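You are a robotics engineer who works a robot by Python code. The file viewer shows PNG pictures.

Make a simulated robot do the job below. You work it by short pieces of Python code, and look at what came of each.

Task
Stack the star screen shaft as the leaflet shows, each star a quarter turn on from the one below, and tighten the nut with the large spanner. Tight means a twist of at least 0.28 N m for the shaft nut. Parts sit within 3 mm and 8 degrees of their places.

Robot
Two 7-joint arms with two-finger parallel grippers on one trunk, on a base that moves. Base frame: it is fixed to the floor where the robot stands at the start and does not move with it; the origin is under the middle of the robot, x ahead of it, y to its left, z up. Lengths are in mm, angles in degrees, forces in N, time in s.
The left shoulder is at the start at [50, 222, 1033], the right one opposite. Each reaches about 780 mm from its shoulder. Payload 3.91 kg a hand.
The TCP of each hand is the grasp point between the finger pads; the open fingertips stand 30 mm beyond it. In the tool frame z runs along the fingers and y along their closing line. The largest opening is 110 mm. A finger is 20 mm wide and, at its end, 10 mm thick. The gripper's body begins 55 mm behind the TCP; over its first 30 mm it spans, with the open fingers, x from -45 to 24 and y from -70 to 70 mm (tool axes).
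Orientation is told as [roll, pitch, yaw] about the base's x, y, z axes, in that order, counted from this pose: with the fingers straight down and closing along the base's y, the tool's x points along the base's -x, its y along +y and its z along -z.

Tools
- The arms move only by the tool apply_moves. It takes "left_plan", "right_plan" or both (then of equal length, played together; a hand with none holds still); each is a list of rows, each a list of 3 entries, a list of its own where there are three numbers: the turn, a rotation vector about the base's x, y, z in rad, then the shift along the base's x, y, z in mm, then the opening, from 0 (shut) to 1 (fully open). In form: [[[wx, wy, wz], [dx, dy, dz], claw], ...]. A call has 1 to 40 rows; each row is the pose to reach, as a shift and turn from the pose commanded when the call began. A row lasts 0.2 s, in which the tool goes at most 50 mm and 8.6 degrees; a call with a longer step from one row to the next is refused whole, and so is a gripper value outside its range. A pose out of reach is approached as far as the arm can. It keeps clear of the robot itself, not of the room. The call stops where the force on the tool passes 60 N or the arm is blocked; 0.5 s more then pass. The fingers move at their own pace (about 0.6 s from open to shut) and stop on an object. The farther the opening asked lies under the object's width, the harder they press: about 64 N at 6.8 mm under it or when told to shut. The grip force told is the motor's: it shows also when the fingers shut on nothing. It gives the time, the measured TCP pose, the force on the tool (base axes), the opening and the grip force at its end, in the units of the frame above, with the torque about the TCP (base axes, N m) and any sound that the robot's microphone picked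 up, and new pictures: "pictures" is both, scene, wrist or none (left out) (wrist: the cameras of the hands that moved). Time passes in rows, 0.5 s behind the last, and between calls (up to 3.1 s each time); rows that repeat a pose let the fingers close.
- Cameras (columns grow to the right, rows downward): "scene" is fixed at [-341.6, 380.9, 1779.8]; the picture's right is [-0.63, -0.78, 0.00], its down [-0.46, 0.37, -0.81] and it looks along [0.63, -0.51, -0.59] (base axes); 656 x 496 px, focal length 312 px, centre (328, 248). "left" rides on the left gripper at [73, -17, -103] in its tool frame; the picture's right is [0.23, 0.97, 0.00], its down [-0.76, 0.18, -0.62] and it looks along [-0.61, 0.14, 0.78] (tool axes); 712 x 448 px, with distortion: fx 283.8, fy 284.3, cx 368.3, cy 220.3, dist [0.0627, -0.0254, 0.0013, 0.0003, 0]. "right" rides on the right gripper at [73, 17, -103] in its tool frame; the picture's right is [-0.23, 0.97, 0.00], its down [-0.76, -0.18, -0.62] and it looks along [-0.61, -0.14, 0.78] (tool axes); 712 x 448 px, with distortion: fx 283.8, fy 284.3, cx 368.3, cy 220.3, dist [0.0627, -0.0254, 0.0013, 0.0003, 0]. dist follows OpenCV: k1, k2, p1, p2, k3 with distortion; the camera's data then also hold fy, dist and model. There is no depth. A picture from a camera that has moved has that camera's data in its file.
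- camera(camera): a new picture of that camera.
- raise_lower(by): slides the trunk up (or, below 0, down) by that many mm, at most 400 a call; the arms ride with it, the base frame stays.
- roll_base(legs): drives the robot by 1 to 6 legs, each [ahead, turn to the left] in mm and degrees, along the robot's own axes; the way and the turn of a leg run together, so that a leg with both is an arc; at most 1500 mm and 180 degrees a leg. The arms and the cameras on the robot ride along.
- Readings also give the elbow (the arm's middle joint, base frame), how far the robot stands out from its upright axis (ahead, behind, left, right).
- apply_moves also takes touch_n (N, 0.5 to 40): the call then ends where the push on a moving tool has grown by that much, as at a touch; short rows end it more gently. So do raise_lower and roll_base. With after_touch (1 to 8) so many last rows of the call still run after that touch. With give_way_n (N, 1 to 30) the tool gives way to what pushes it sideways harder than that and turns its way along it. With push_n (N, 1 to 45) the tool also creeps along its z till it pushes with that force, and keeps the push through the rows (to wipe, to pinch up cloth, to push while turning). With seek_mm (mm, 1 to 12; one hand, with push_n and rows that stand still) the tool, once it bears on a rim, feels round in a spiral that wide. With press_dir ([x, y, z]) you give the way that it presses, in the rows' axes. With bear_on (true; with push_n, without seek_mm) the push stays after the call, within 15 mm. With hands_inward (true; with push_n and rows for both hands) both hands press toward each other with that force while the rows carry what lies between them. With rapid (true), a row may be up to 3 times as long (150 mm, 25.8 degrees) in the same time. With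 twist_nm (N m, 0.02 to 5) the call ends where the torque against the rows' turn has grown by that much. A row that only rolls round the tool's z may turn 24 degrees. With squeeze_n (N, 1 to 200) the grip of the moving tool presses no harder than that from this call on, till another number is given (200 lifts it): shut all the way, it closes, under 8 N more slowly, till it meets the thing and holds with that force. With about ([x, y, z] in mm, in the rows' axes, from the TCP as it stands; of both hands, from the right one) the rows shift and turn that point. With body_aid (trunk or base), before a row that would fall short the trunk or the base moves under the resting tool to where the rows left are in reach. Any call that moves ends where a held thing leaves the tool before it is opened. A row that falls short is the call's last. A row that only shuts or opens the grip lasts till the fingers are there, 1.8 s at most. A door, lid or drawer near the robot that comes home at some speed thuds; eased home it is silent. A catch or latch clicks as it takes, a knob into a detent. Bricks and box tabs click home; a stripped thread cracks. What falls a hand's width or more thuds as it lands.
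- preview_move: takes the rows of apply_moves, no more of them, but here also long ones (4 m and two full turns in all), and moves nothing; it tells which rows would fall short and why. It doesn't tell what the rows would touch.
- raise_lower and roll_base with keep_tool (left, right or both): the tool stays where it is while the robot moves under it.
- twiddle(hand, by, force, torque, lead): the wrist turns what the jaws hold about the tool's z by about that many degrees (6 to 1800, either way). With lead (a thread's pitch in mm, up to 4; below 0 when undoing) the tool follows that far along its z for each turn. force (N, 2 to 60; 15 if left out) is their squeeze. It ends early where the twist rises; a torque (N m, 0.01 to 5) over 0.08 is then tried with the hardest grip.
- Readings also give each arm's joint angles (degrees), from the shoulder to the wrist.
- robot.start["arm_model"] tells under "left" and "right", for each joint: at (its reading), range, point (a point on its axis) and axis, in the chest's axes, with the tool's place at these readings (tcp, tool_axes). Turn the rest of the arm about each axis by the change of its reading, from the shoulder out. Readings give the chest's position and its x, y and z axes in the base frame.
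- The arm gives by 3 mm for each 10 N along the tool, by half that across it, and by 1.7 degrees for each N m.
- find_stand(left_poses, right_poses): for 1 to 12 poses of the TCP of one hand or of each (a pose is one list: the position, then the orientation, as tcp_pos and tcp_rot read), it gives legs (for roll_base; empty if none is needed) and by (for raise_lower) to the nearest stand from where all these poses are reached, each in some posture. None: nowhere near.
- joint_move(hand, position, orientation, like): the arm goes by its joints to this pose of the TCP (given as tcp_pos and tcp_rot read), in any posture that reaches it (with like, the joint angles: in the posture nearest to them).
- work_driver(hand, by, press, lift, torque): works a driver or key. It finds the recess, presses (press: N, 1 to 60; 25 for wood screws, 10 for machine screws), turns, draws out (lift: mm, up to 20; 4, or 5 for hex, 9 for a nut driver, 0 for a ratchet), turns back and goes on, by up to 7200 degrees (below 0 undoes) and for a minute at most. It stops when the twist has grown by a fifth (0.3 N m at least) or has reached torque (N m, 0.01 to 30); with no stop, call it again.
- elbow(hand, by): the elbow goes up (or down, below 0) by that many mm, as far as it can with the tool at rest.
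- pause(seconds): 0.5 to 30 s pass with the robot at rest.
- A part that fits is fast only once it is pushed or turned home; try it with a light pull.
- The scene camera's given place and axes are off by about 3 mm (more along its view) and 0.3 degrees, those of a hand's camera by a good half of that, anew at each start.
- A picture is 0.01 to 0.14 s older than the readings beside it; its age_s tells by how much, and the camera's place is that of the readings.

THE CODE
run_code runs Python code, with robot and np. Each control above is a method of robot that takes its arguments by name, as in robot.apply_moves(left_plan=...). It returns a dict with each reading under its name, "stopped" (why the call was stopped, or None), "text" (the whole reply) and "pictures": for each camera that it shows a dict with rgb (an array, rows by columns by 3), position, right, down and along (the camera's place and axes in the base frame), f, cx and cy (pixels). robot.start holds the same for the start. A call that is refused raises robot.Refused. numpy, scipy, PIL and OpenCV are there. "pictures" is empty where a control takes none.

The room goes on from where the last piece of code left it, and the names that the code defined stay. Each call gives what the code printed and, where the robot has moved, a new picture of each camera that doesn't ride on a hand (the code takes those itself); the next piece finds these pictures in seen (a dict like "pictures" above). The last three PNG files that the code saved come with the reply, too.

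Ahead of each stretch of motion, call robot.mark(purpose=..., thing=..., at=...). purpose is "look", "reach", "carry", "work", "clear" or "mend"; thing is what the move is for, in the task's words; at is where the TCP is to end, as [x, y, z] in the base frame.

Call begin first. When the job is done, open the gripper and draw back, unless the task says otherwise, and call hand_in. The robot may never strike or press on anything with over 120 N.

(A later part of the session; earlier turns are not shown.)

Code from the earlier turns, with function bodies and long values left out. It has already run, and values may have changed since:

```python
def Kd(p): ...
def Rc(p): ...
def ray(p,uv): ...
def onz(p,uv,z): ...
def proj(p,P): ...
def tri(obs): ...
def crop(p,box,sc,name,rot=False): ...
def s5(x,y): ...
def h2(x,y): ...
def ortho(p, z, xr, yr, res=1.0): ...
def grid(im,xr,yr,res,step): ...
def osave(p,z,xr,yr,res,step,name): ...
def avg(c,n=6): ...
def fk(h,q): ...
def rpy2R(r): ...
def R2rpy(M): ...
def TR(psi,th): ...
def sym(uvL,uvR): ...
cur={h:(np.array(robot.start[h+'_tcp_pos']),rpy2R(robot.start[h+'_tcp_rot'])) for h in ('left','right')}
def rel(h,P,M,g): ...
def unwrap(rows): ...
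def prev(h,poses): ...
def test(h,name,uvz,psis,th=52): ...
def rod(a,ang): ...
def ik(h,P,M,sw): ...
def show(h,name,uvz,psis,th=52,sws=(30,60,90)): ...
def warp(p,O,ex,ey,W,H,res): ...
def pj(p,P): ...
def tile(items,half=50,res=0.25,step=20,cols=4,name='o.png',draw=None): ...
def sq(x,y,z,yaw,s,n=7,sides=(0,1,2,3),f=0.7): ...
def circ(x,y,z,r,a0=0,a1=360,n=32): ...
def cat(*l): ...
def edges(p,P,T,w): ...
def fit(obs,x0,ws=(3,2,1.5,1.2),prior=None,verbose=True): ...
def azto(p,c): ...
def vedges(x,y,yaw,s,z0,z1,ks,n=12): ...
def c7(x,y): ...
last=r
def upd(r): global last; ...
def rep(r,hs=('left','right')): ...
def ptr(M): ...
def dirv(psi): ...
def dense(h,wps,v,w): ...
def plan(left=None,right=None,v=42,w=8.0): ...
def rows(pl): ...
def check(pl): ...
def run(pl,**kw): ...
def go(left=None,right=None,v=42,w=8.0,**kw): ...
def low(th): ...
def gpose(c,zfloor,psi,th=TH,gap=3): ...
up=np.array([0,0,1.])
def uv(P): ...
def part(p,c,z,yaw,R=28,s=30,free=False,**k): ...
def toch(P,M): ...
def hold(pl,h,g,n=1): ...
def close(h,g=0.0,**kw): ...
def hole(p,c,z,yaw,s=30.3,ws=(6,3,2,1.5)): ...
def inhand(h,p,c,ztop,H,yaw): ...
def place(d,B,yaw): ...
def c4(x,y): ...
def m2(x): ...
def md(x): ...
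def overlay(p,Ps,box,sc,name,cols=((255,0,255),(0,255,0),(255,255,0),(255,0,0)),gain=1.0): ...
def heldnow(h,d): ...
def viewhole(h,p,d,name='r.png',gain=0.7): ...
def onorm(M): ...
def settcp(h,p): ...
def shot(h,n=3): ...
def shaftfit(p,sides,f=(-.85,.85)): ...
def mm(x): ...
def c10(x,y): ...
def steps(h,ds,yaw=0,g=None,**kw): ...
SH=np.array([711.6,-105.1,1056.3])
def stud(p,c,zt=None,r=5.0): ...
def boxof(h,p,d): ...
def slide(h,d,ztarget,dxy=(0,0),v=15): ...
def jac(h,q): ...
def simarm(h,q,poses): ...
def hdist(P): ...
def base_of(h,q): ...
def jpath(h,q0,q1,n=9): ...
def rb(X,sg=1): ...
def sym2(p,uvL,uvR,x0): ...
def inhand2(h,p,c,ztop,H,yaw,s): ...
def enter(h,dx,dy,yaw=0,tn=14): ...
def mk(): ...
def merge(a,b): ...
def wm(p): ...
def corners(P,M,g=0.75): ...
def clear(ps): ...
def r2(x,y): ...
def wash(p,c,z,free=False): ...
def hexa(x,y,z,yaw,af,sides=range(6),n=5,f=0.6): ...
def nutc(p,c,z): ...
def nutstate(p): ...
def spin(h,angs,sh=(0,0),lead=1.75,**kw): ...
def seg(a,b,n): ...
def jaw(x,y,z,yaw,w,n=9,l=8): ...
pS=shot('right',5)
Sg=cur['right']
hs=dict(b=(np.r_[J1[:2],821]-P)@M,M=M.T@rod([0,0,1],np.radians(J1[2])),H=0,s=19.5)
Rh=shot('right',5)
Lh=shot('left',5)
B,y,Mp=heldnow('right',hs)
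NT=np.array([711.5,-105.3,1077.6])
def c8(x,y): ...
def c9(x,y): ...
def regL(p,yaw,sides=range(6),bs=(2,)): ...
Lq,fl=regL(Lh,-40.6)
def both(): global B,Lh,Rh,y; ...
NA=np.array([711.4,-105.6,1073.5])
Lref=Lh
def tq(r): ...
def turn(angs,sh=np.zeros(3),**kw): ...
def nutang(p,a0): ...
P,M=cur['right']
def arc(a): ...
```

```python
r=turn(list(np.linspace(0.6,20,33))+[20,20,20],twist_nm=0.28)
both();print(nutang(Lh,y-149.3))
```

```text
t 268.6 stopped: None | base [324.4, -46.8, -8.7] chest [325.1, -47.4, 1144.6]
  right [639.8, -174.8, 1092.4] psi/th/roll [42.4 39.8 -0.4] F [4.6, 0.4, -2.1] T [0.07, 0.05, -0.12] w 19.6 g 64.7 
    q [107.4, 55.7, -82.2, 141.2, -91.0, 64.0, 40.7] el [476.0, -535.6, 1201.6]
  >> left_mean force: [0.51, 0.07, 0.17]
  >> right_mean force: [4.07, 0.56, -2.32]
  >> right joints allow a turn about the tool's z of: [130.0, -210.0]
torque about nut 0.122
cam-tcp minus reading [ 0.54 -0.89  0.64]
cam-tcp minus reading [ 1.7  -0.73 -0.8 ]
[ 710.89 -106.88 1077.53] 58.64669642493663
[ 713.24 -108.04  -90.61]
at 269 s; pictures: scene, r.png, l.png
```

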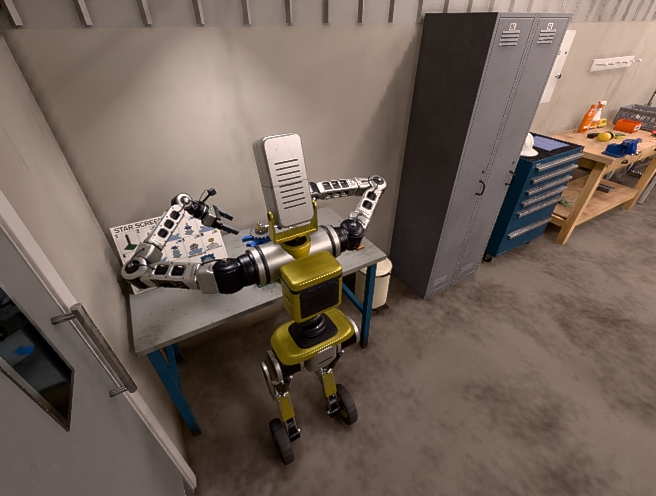

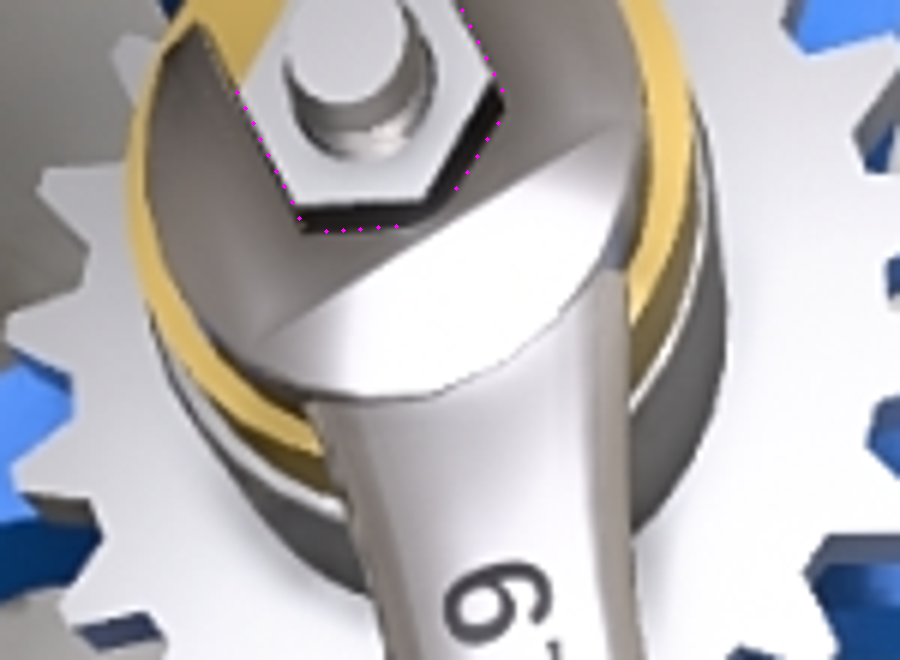

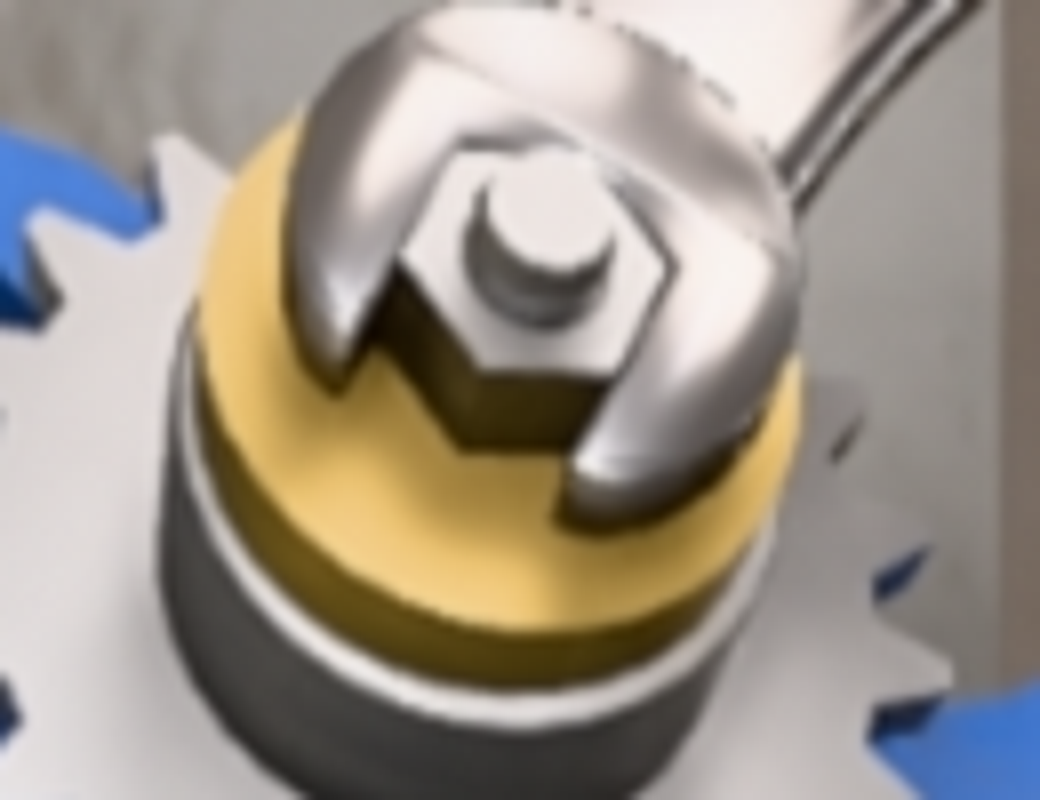

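```python
NA=np.array([711.5,-105.5,1073.5])
ja=y;jn=-90.6+150+60-0.3
def jp(a,d,z=1077.2): return place(hs,np.r_[NA[:2],z]-d*dirv(a),a)
P,M=cur['right']
wp=[(P-14*dirv(ja),M,None,8),(*jp(ja+2,28),None,10)]+[(*jp(a,31),None) for a in (ja+15,ja+30,ja+45)]+[(*jp(jn-2,28),None),(*jp(jn,22),None,8)]
pl=plan(right=wp,v=30,w=7)
assert check(pl);r=run(pl)
both();print(nutang(Lh,-90.6))
```

```text
14 rows: every row is in reach
t 271.7 stopped: None | base [324.4, -46.8, -8.7] chest [324.7, -47.5, 1144.2]
  right [745.2, -218.3, 1091.5] psi/th/roll [102.9  39.8   0.2] F [0.4, 0.2, -1.7] T [-0.01, -0.01, -0.02] w 19.6 g 64.0 
    q [93.8, 41.8, -77.6, 88.4, -52.2, 86.0, -61.2] el [539.0, -494.0, 1166.3]
  >> right joints allow a turn about the tool's z of: [270.0, -120.0]
cam-tcp minus reading [ 1.42 -0.36  1.09]
cam-tcp minus reading [ 1.69 -0.61 -0.73]
[ 721.75 -123.3  1077.05] 119.05917269813389
[ 713.19 -107.9   -90.62]
at 272 s; pictures: scene, r.png, l.png
```

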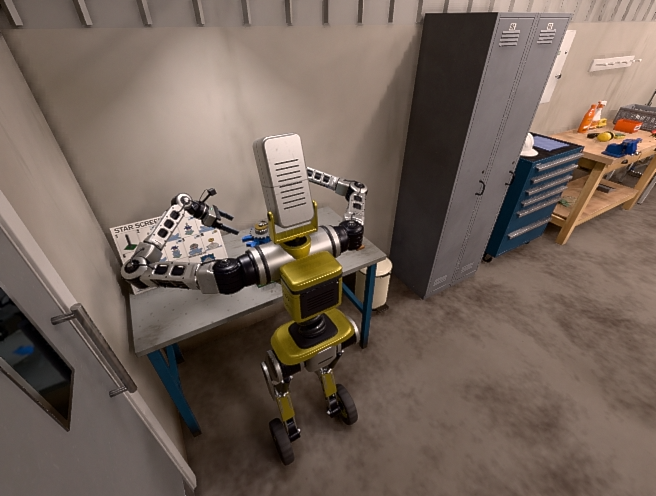

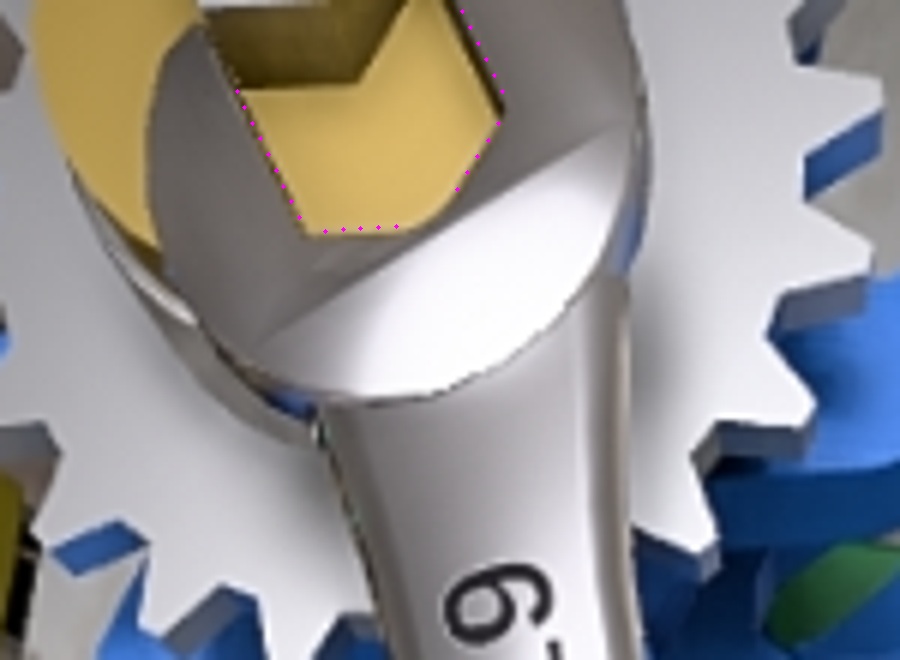

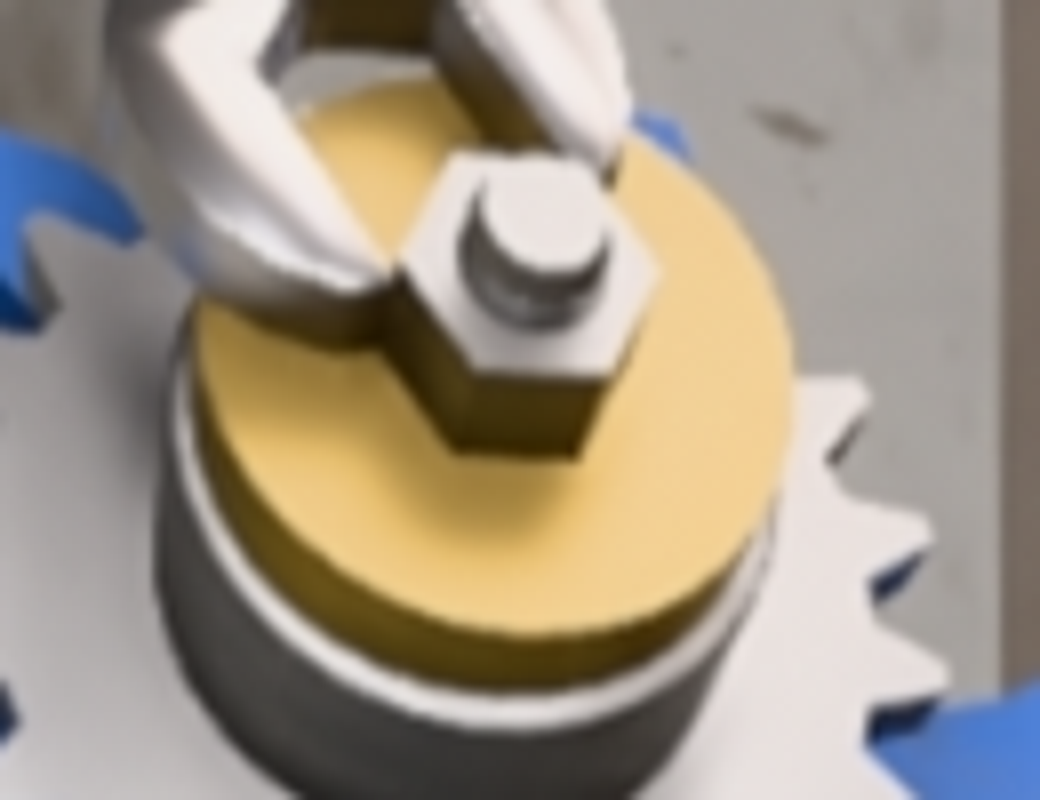

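```python
cb=onz(Rh,(270+358/6-.5,84/6-.5),1068.1)+10.97*dirv(119.3);d=cb-B;f_,s_=dirv(119.2),dirv(209.2);print(cb,d@f_,d@s_)
lat=float(np.clip(d@s_,-1,1))*0.7;al=float(d@f_)-1.6
r=steps('right',[a*f_+lat*s_ for a in (1.5,4,7.5,11.5,15,al-1.5,al)],touch_n=7)
if not r['stopped']:
    Rh=shot('right',2);print(heldnow('right',hs)[:2])
    r=turn(list(np.linspace(0.7,25,35))+[25,25,25],twist_nm=0.36)
both();print(nutang(Lh,y-149.3))
```

```text
[ 711.68 -104.82 1068.1 ] 21.053425586906705 -0.2271822375796047
t 273.5 stopped: None | base [324.4, -46.7, -8.7] chest [324.8, -47.5, 1144.2]
  right [738.1, -202.4, 1093.1] psi/th/roll [102.9  39.7   0.2] F [2.1, -1.0, -2.5] T [-0.09, -0.02, -0.11] w 19.6 g 64.3 
    q [94.0, 41.2, -77.5, 91.4, -52.5, 84.2, -58.2] el [544.5, -490.5, 1161.9]
  >> right joints allow a turn about the tool's z of: [270.0, -120.0]
cam-tcp minus reading [ 0.3  -0.3   0.25]
(array([ 713.44, -107.45, 1077.32]), np.float64(119.12503338492823))
t 281.2 stopped: None | base [324.4, -46.8, -8.7] chest [325.1, -47.5, 1145.0]
  right [693.5, -204.1, 1093.4] psi/th/roll [77.7 39.5 -0.2] F [3.6, 0.4, -1.6] T [-0.03, 0.05, -0.14] w 19.6 g 64.0 
    q [97.7, 55.2, -80.0, 115.6, -61.7, 66.7, -26.3] el [481.3, -534.5, 1173.8]
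  >> left_mean force: [0.19, -0.14, -0.04]
  >> right_mean force: [2.98, 0.46, -2.22]
  >> right joints allow a turn about the tool's z of: [230.0, -150.0]
torque about nut 0.146
cam-tcp minus reading [-0.6   0.11 -0.6 ]
cam-tcp minus reading [ 1.72 -0.62 -0.71]
[ 710.56 -107.07 1077.06] 94.04593876222224
[ 713.19 -107.89  -54.67]
at 281 s; pictures: scene, r.png, l.png
```

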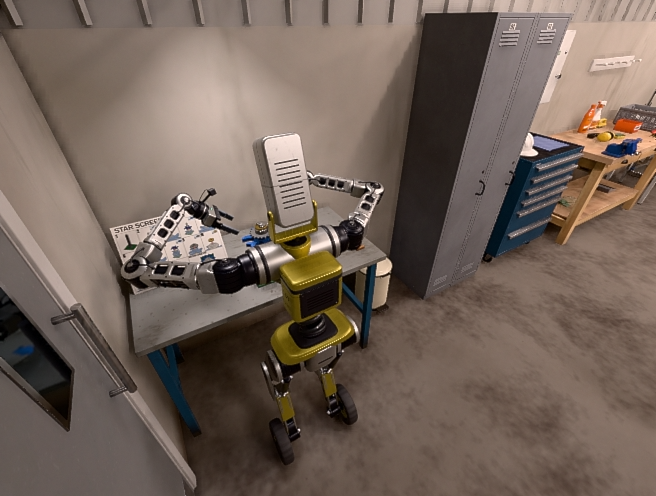

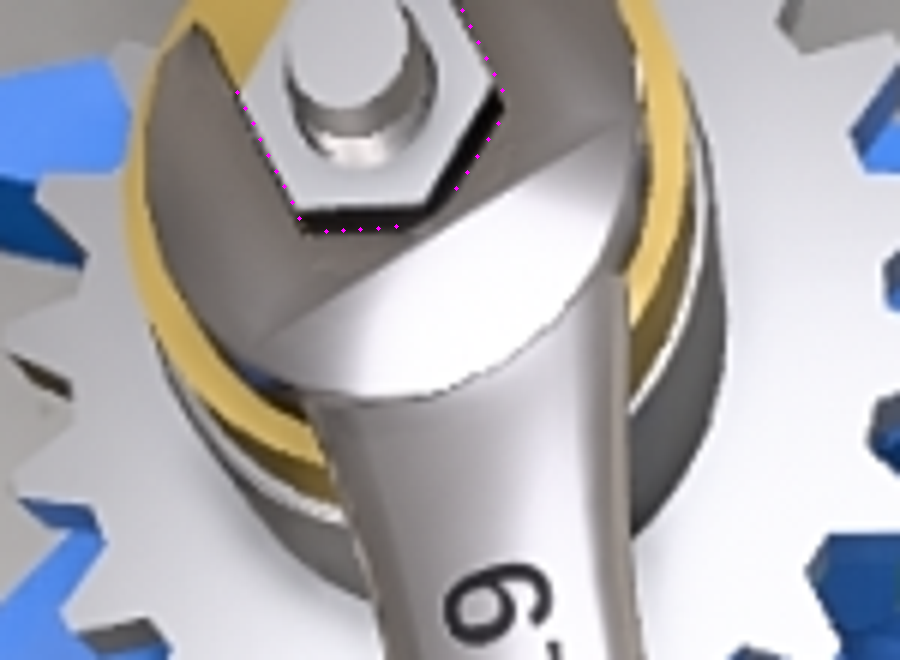

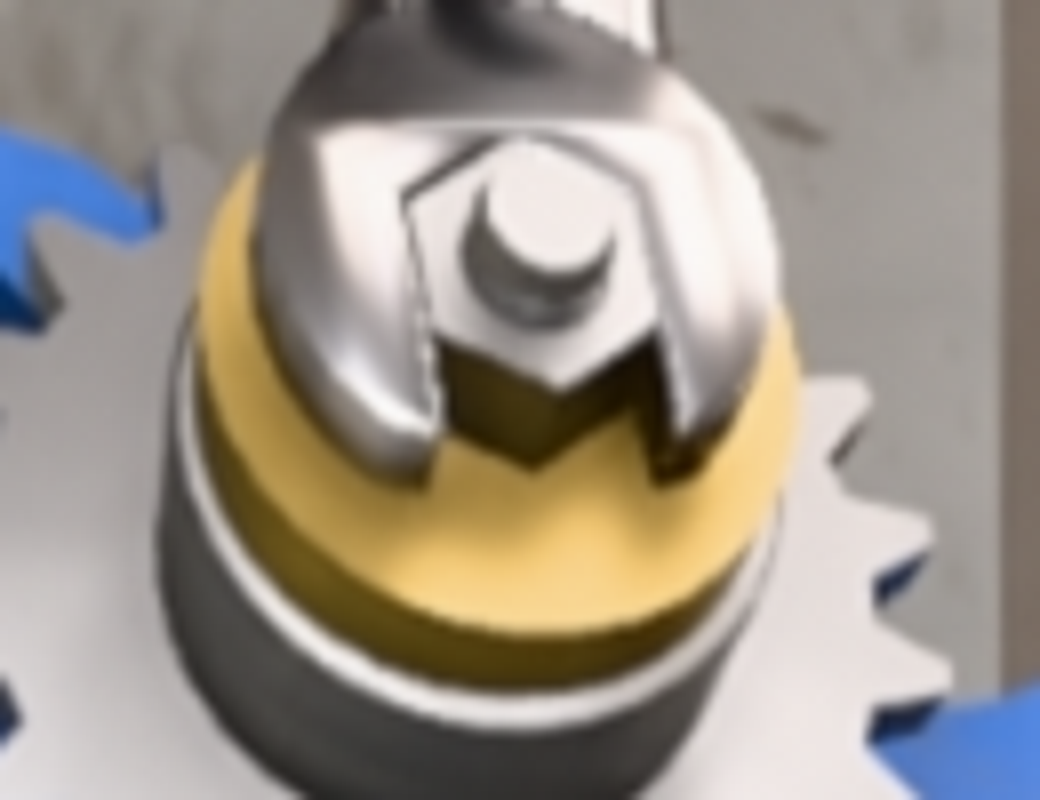

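```python
r=turn(list(np.linspace(0.85,34,40)),0.3*dirv(-15),twist_nm=0.26)
r1=r
r=robot.pause(seconds=1.0);upd(r);rep(r,('right',));print(tq(r))
both();print(nutang(Lh,y-149.3))
```

```text
t 289.5 stopped: None | base [324.4, -46.8, -8.7] chest [325.4, -47.5, 1143.4]
  right [643.1, -176.5, 1093.7] psi/th/roll [43.7 39.5 -0.2] F [6.7, 2.7, -2.5] T [0.02, 0.04, -0.09] w 19.6 g 63.6 
    q [110.0, 56.4, -85.0, 140.3, -89.0, 62.1, 37.5] el [470.9, -533.4, 1208.4]
  >> right joints allow a turn about the tool's z of: [130.0, -210.0]
torque about nut 0.201
t 290.5 stopped: None | base [324.4, -46.8, -8.7] chest [325.3, -47.6, 1143.4]
  right [643.1, -176.5, 1093.7] psi/th/roll [43.6 39.5 -0.2] F [7.0, 2.5, -3.8] T [-0.01, 0.03, -0.08] w 19.6 g 63.6 
    q [110.0, 56.4, -85.0, 140.4, -89.0, 62.1, 37.6] el [470.9, -533.4, 1208.4]
  >> left_mean force: [0.22, 0.06, -0.03]
  >> right_mean force: [6.55, 2.17, -2.49]
0.236622
cam-tcp minus reading [-0.71 -0.92 -1.21]
cam-tcp minus reading [-0.07  1.37 -1.49]
[ 711.12 -106.89 1076.51] 60.09629672047417
[ 713.2  -108.34  -89.2 ]
at 291 s; pictures: scene, r.png, l.png
```

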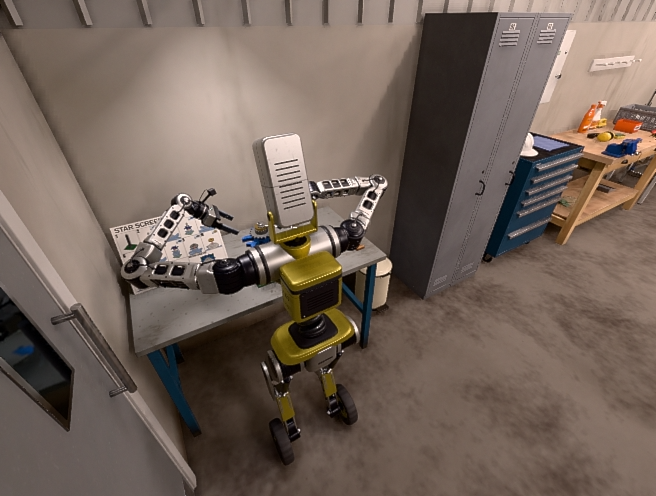

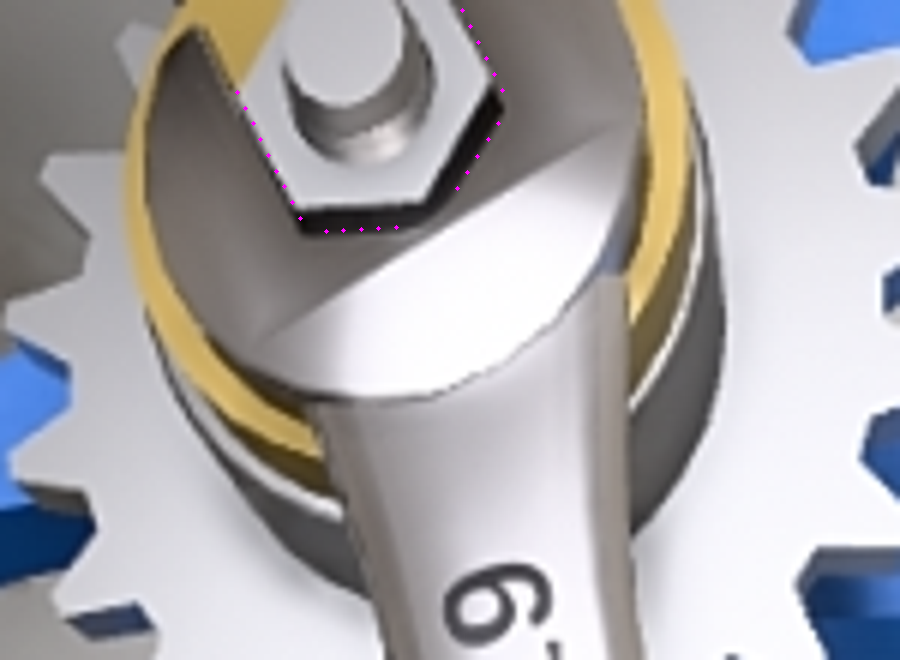

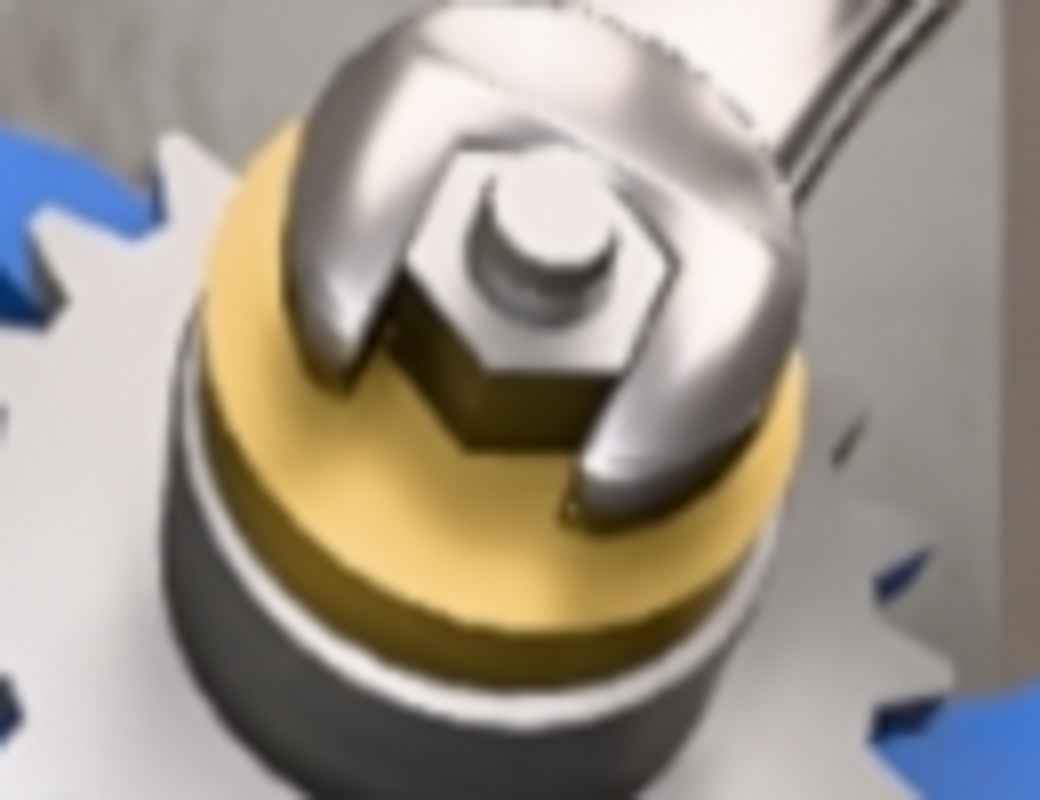

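```python
def reseat(nang):
    global r,Rh
    ja=y;jn=nang+150+60-0.3;P,M=cur['right']
    wp=[(P-14*dirv(ja),M,None,8),(*jp(ja+2,28),None,10)]+[(*jp(a,31),None) for a in (ja+15,ja+30,ja+45)]+[(*jp(jn-2,28),None),(*jp(jn,22.5),None,8)]
    pl=plan(right=wp,v=30,w=7)
    assert check(pl);r=run(pl);assert not r['stopped']
    Rh=shot('right',4);B,yy,Mp=heldnow('right',hs)
    fr=fit([(Rh,lambda x:cat(*[seg(np.r_[x[:2],1068.1]-10.97*dirv(jn)+1.2*dirv(jn+k*60),np.r_[x[:2],1068.1]-10.97*dirv(jn)+l*dirv(jn+k*60),8) for k,l in ((1,7),(-1,7))]))],NA[:2],ws=(5,3,1.5,1.2))
    d=np.r_[fr,0]-B;f_,s_=dirv(jn),dirv(jn+90);print(yy,d@f_,d@s_);assert abs(d@s_)<2.5 and 18<d@f_<27
    lat=float(d@s_)*0.8;al=float(d@f_)-1.6
    r=steps('right',[a*f_+lat*s_ for a in (1.5,4,7.5,11.5,15,al-1.5,al)],touch_n=7)
    Rh=shot('right',2);print(heldnow('right',hs)[:2])
    return not r['stopped']
if reseat(-89.2):
    r=turn(list(np.linspace(1.4,56,40)),0.5*dirv(0),twist_nm=0.45)
    r=robot.pause(seconds=1.0);upd(r);rep(r,('right',));print(tq(r))
both();print(nutang(Lh,y-149.3))
```

```text
14 rows: every row is in reach
t 293.7 stopped: None | base [324.4, -46.8, -8.7] chest [326.0, -47.6, 1144.7]
  right [748.2, -220.9, 1093.0] psi/th/roll [104.   39.9   0.4] F [1.0, 0.0, -1.4] T [-0.04, -0.05, -0.13] w 19.6 g 64.4 
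    q [95.1, 41.3, -79.4, 86.9, -50.8, 86.5, -63.5] el [540.4, -490.7, 1166.0]
  >> right joints allow a turn about the tool's z of: [270.0, -110.0]
cam-tcp minus reading [0.97 0.54 1.3 ]
[ 711.24 -105.18] rms 0.05 n 14/16
120.51857809603027 23.02209292616425 -1.1996908433555888
t 295.5 stopped: stopped in row 6 (right hand): the force on the tool changed by as much as was asked; the commanded pose now lies on the row's line, as far along as the tool got | base [324.3, -46.7, -8.7] chest [325.9, -47.6, 1144.7]
  right [744.3, -210.7, 1094.4] psi/th/roll [104.   39.5   0.2] F [0.5, 0.4, -2.5] T [-0.03, -0.03, -0.1] w 19.6 g 64.1 
    q [95.2, 40.9, -79.3, 88.5, -51.2, 85.5, -61.5] el [544.4, -492.1, 1170.5]
  >> right joints allow a turn about the tool's z of: [270.0, -120.0]
  >> stopped in row 6 (right hand): the force on the tool changed by as much as was asked; the commanded pose now lies on the row's line, as far along as the tool got
cam-tcp minus reading [ 1.14 -0.45 -0.83]
(array([ 718.71, -116.37, 1077.57]), np.float64(120.17590272306963))
cam-tcp minus reading [0. 0. 0.]
cam-tcp minus reading [-1.08 -0.81 -2.69]
[ 718.71 -116.37 1077.57] 120.17590272306963
[ 713.01 -106.86  -27.81]
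at 295 s; pictures: scene, r.png, l.png
```

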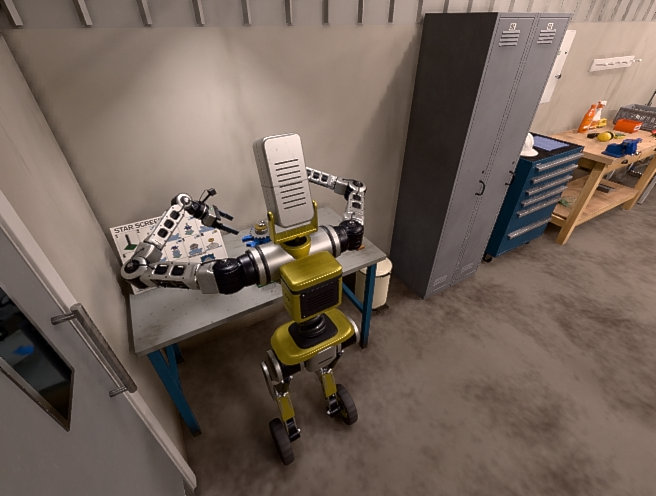

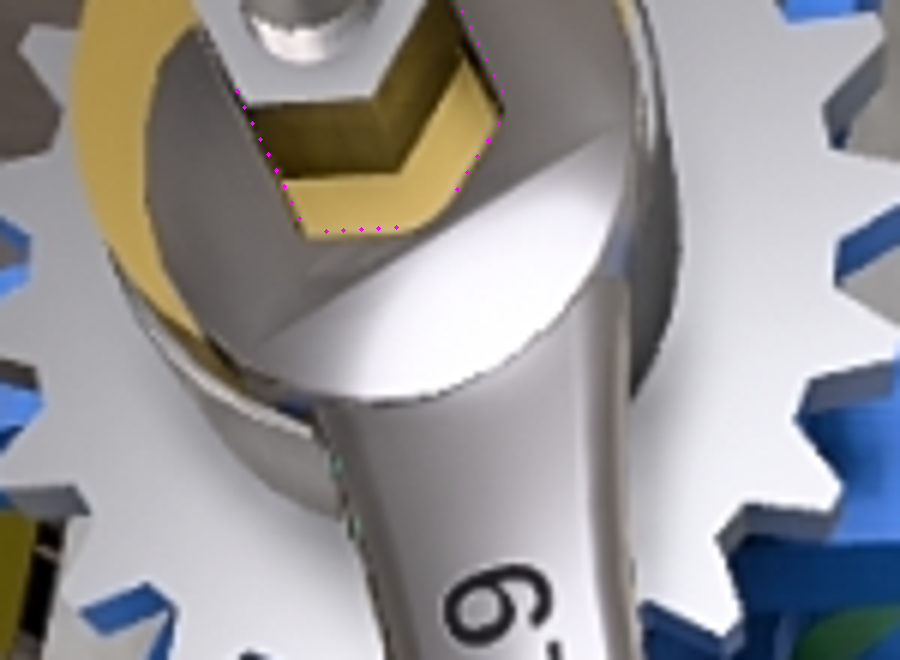

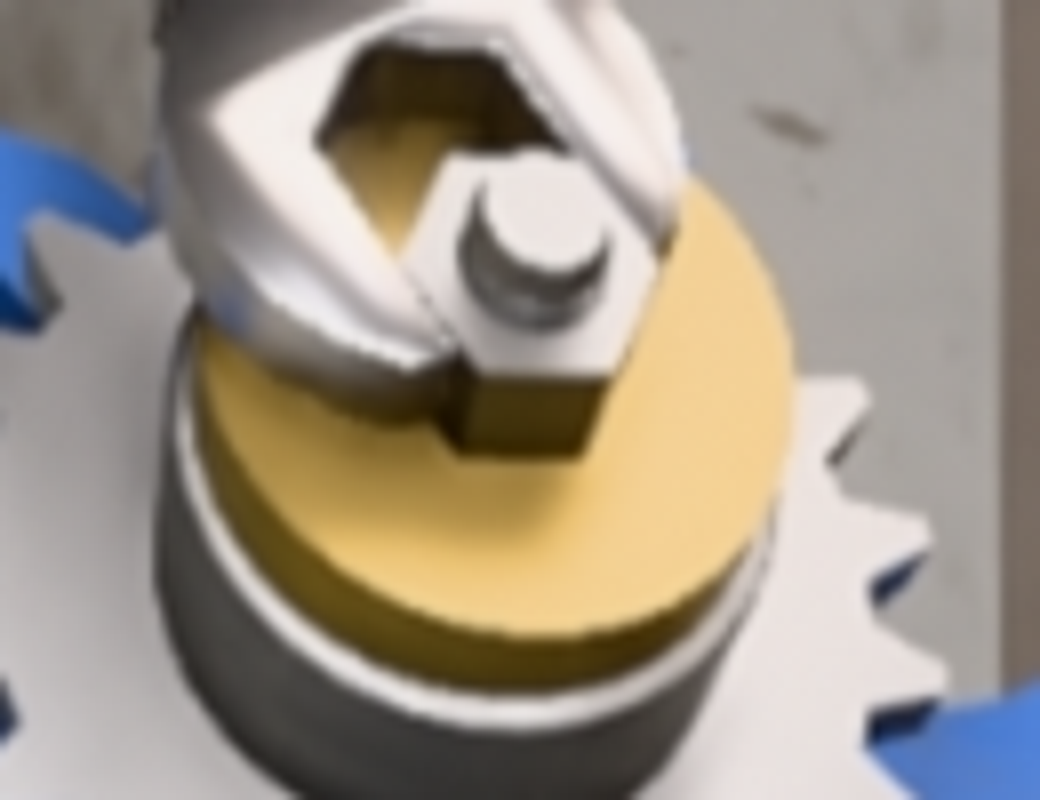

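```python
fr=fit([(Rh,lambda x:cat(*[seg(np.r_[x[:2],z]-10.97*dirv(x[2])+1.2*dirv(x[2]+k*60),np.r_[x[:2],z]-10.97*dirv(x[2])+l*dirv(x[2]+k*60),10) for z,k,l in ((NT[2],1,9.5),(NT[2],-1,8),(x[3],1,9.5),(x[3],-1,9.5))]))],[711.5,-105.3,121,1068],ws=(4,2,1.5,1.2))
d=np.r_[fr[:2],0]-B;f_,s_=dirv(fr[2]),dirv(fr[2]+90);print(y,d@f_,d@s_,nutang(Lh,-89.2))
dy=float(np.clip(fr[2]-y,0,1.3));al=float(d@f_)-1.5
ab=(NA-cur['right'][0]).tolist()
r=robot.apply_moves(right_plan=[[[0,0,float(np.radians(dy))],(a*f_).tolist(),0] for a in (0.5,2,4,6,8,al-1.5,al)],about=ab,touch_n=12);upd(r);rep(r,('right',))
both()
```

```text
[ 712.35 -105.9   121.52 1068.26] rms 0.11 n 38/40
120.17590272306963 12.255862380194314 -0.053205143184609255 [ 809.5  -278.89  -82.89]
t 297.2 stopped: None | base [324.4, -46.8, -8.7] chest [325.9, -47.5, 1144.7]
  right [742.1, -201.3, 1094.7] psi/th/roll [105.7  40.   -0.1] F [1.0, 0.4, -1.9] T [-0.04, 0.0, -0.05] w 19.6 g 63.6 
    q [95.0, 39.4, -79.1, 88.2, -50.8, 85.8, -61.9] el [549.8, -484.5, 1168.3]
  >> right joints allow a turn about the tool's z of: [270.0, -120.0]
cam-tcp minus reading [ 0.83 -0.67 -1.56]
cam-tcp minus reading [-1.07 -0.82 -2.69]
[ 713.37 -107.97 1077.54] 121.87463185880105
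at 297 s; pictures: scene, r.png, l.png
```

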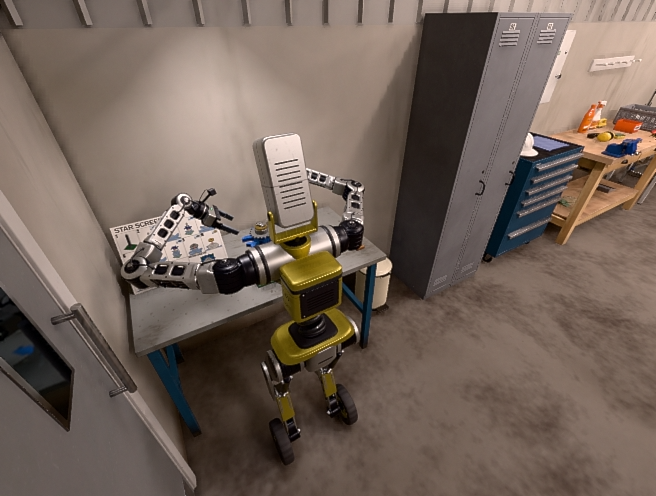

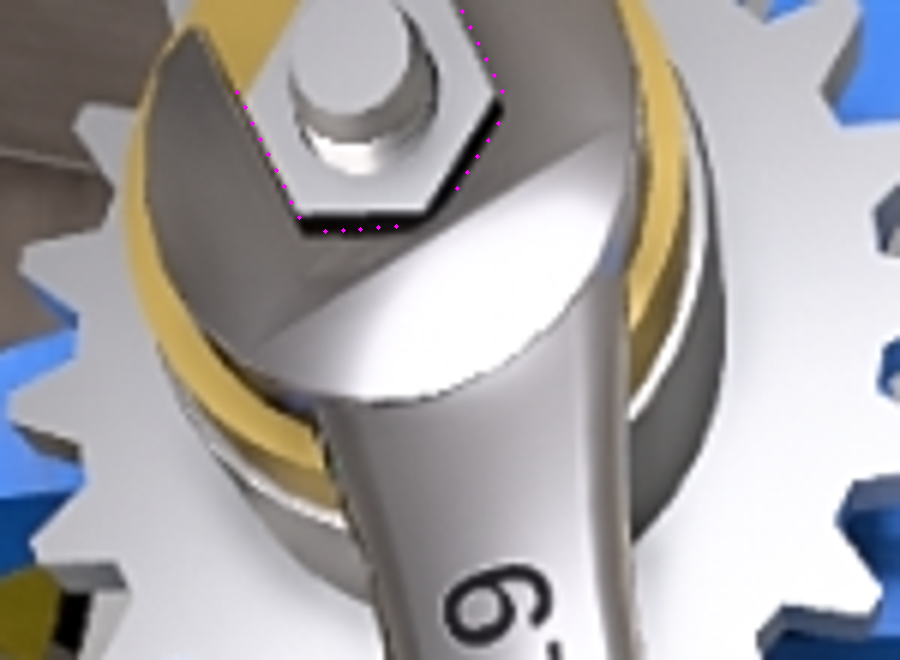

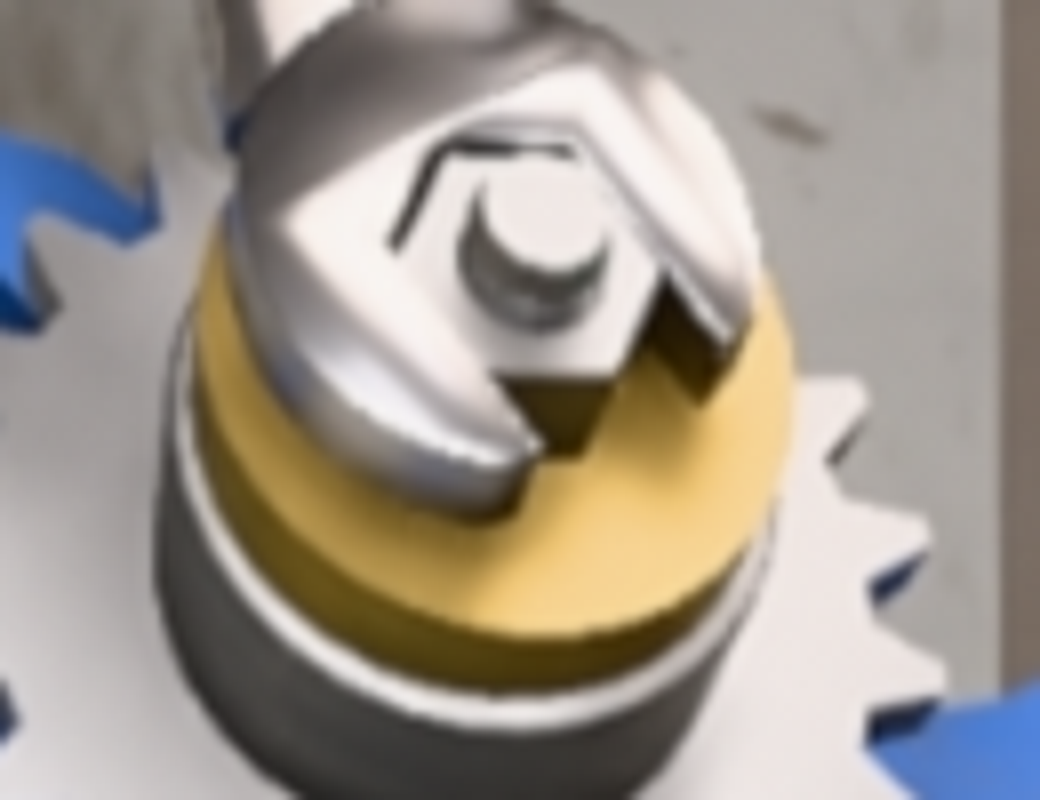

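```python
r=turn(list(np.linspace(1.5,60,40)),0.7*dirv(20),twist_nm=0.45)
r=robot.pause(seconds=1.0);upd(r);rep(r,('right',));print(tq(r))
both()
```

```text
t 305.6 stopped: None | base [324.4, -46.8, -8.7] chest [326.4, -47.6, 1144.7]
  right [645.3, -179.6, 1092.3] psi/th/roll [45.7 39.8  0. ] F [5.7, -0.7, -2.0] T [-0.06, 0.03, 0.05] w 19.6 g 64.0 
    q [109.6, 57.4, -85.4, 139.4, -87.5, 60.8, 33.1] el [466.9, -535.5, 1203.7]
  >> right joints allow a turn about the tool's z of: [140.0, -200.0]
torque about nut 0.519
t 306.6 stopped: None | base [324.4, -46.8, -8.7] chest [326.4, -47.7, 1144.7]
  right [645.3, -179.5, 1092.2] psi/th/roll [45.8 39.8 -0.2] F [5.2, -0.1, -2.0] T [-0.01, 0.11, 0.04] w 19.6 g 64.0 
    q [109.6, 57.4, -85.4, 139.4, -87.5, 60.8, 33.2] el [466.9, -535.5, 1203.7]
  >> left_mean force: [0.09, 0.02, -0.27]
  >> right_mean force: [5.52, -0.67, -1.69]
0.492834
cam-tcp minus reading [-0.01  0.64  1.23]
cam-tcp minus reading [-0.82 -1.38 -2.19]
[ 711.63 -105.94 1078.11] 62.08378777167025
at 307 s; pictures: scene, r.png, l.png
```

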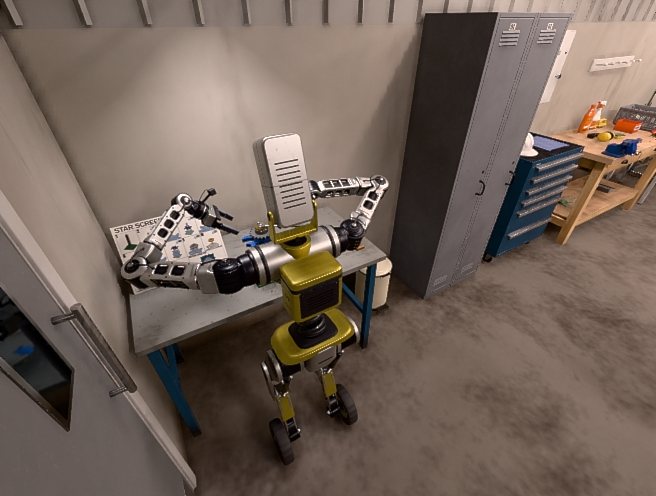

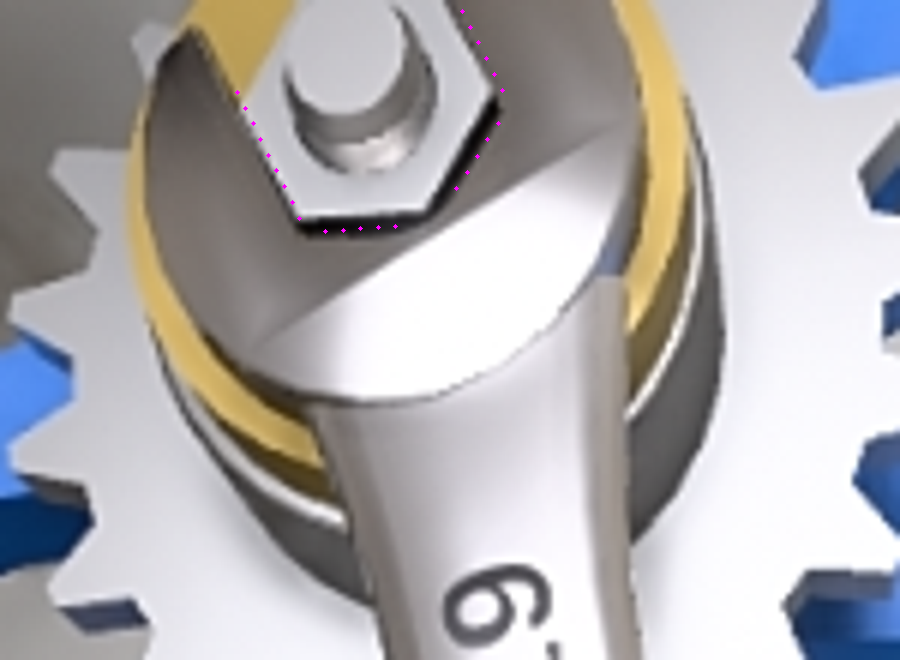

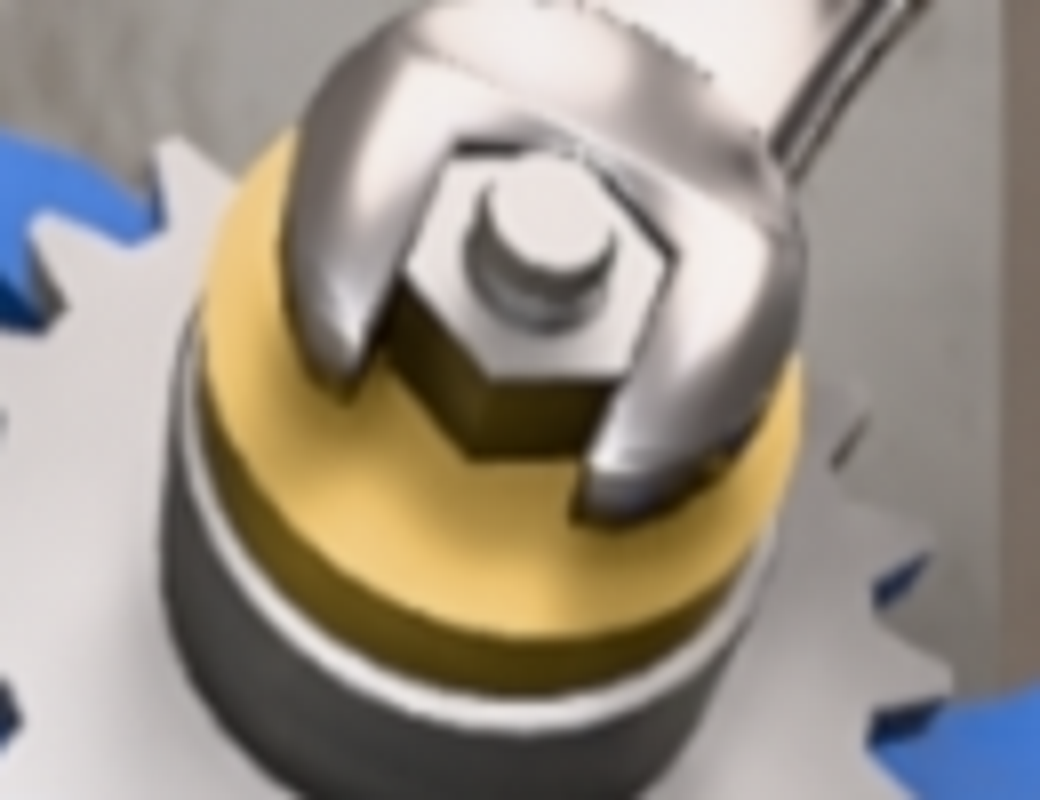

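```python
P,M=cur['right'];ja=y
Rz=rod([0,0,1],np.radians(0.7));P1=NA+Rz@(P-NA);M1=Rz@M
Pr_,Mr_=Sg
robot.mark(purpose='carry',thing='large spanner, back to its rest',at=Pr_.round().tolist())
pl=plan(right=[(P1-1*dirv(ja),M1,None,2),(P1-15*dirv(ja+.7),M1,None,8),(P1-32*dirv(ja+10)+3*up,rod([0,0,1],np.radians(3))@M1,None,12),([650,-290,1100],TR(52,39.6),None),([655,-480,1010],TR(25,39.6),None),(Pr_+55*up,Mr_,None),(Pr_+9*up,Mr_,None,18)],v=42)
print([(int(np.hypot(*(P_+M_@hs['b']-SH)[:2])),int((P_+M_@hs['b'])[2])) for P_,M_,g in pl['right']])
assert check(pl);r=run(pl)
Rh=shot('right',4);Lh=shot('left',4);print(cur['right'][0]-Pr_)
crop(Rh,(0,0,712,330),2,'r.png');crop(Lh,(220,0,520,250),4,'l.png')
print('rest corners then',onz(pS,(270+529/4-.5,390/4-.5),816),onz(pS,(270+168/4-.5,470/4-.5),816))
```

```text
[(0, 1078), (3, 1078), (11, 1078), (20, 1078), (31, 1081), (63, 1083), (105, 1083), (150, 1078), (196, 1063), (242, 1043), (286, 1019), (327, 996), (371, 971), (417, 942), (458, 912), (488, 884), (495, 863), (495, 845), (495, 834), (495, 830)]
20 rows: every row is in reach
t 311.1 stopped: None | base [324.4, -46.8, -8.7] chest [325.8, -47.7, 1144.8]
  right [623.6, -589.5, 846.2] psi/th/roll [-8.4 39.5  0.1] F [1.2, -0.1, -2.6] T [-0.05, 0.03, -0.02] w 19.6 g 63.9 
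    q [86.8, 100.9, -117.8, 109.1, -117.3, 22.6, 23.4] el [253.0, -559.2, 1139.6]
  >> right joints allow a turn about the tool's z of: [160.0, -250.0]
cam-tcp minus reading [-1.25  0.37 -1.6 ]
cam-tcp minus reading [-2.03 -1.11 -3.16]
[-3.85 -0.21  7.74]
rest corners then [ 675.85 -620.46  816.  ] [ 683.99 -572.61  816.  ]
at 311 s; pictures: scene, r.png, l.png
```

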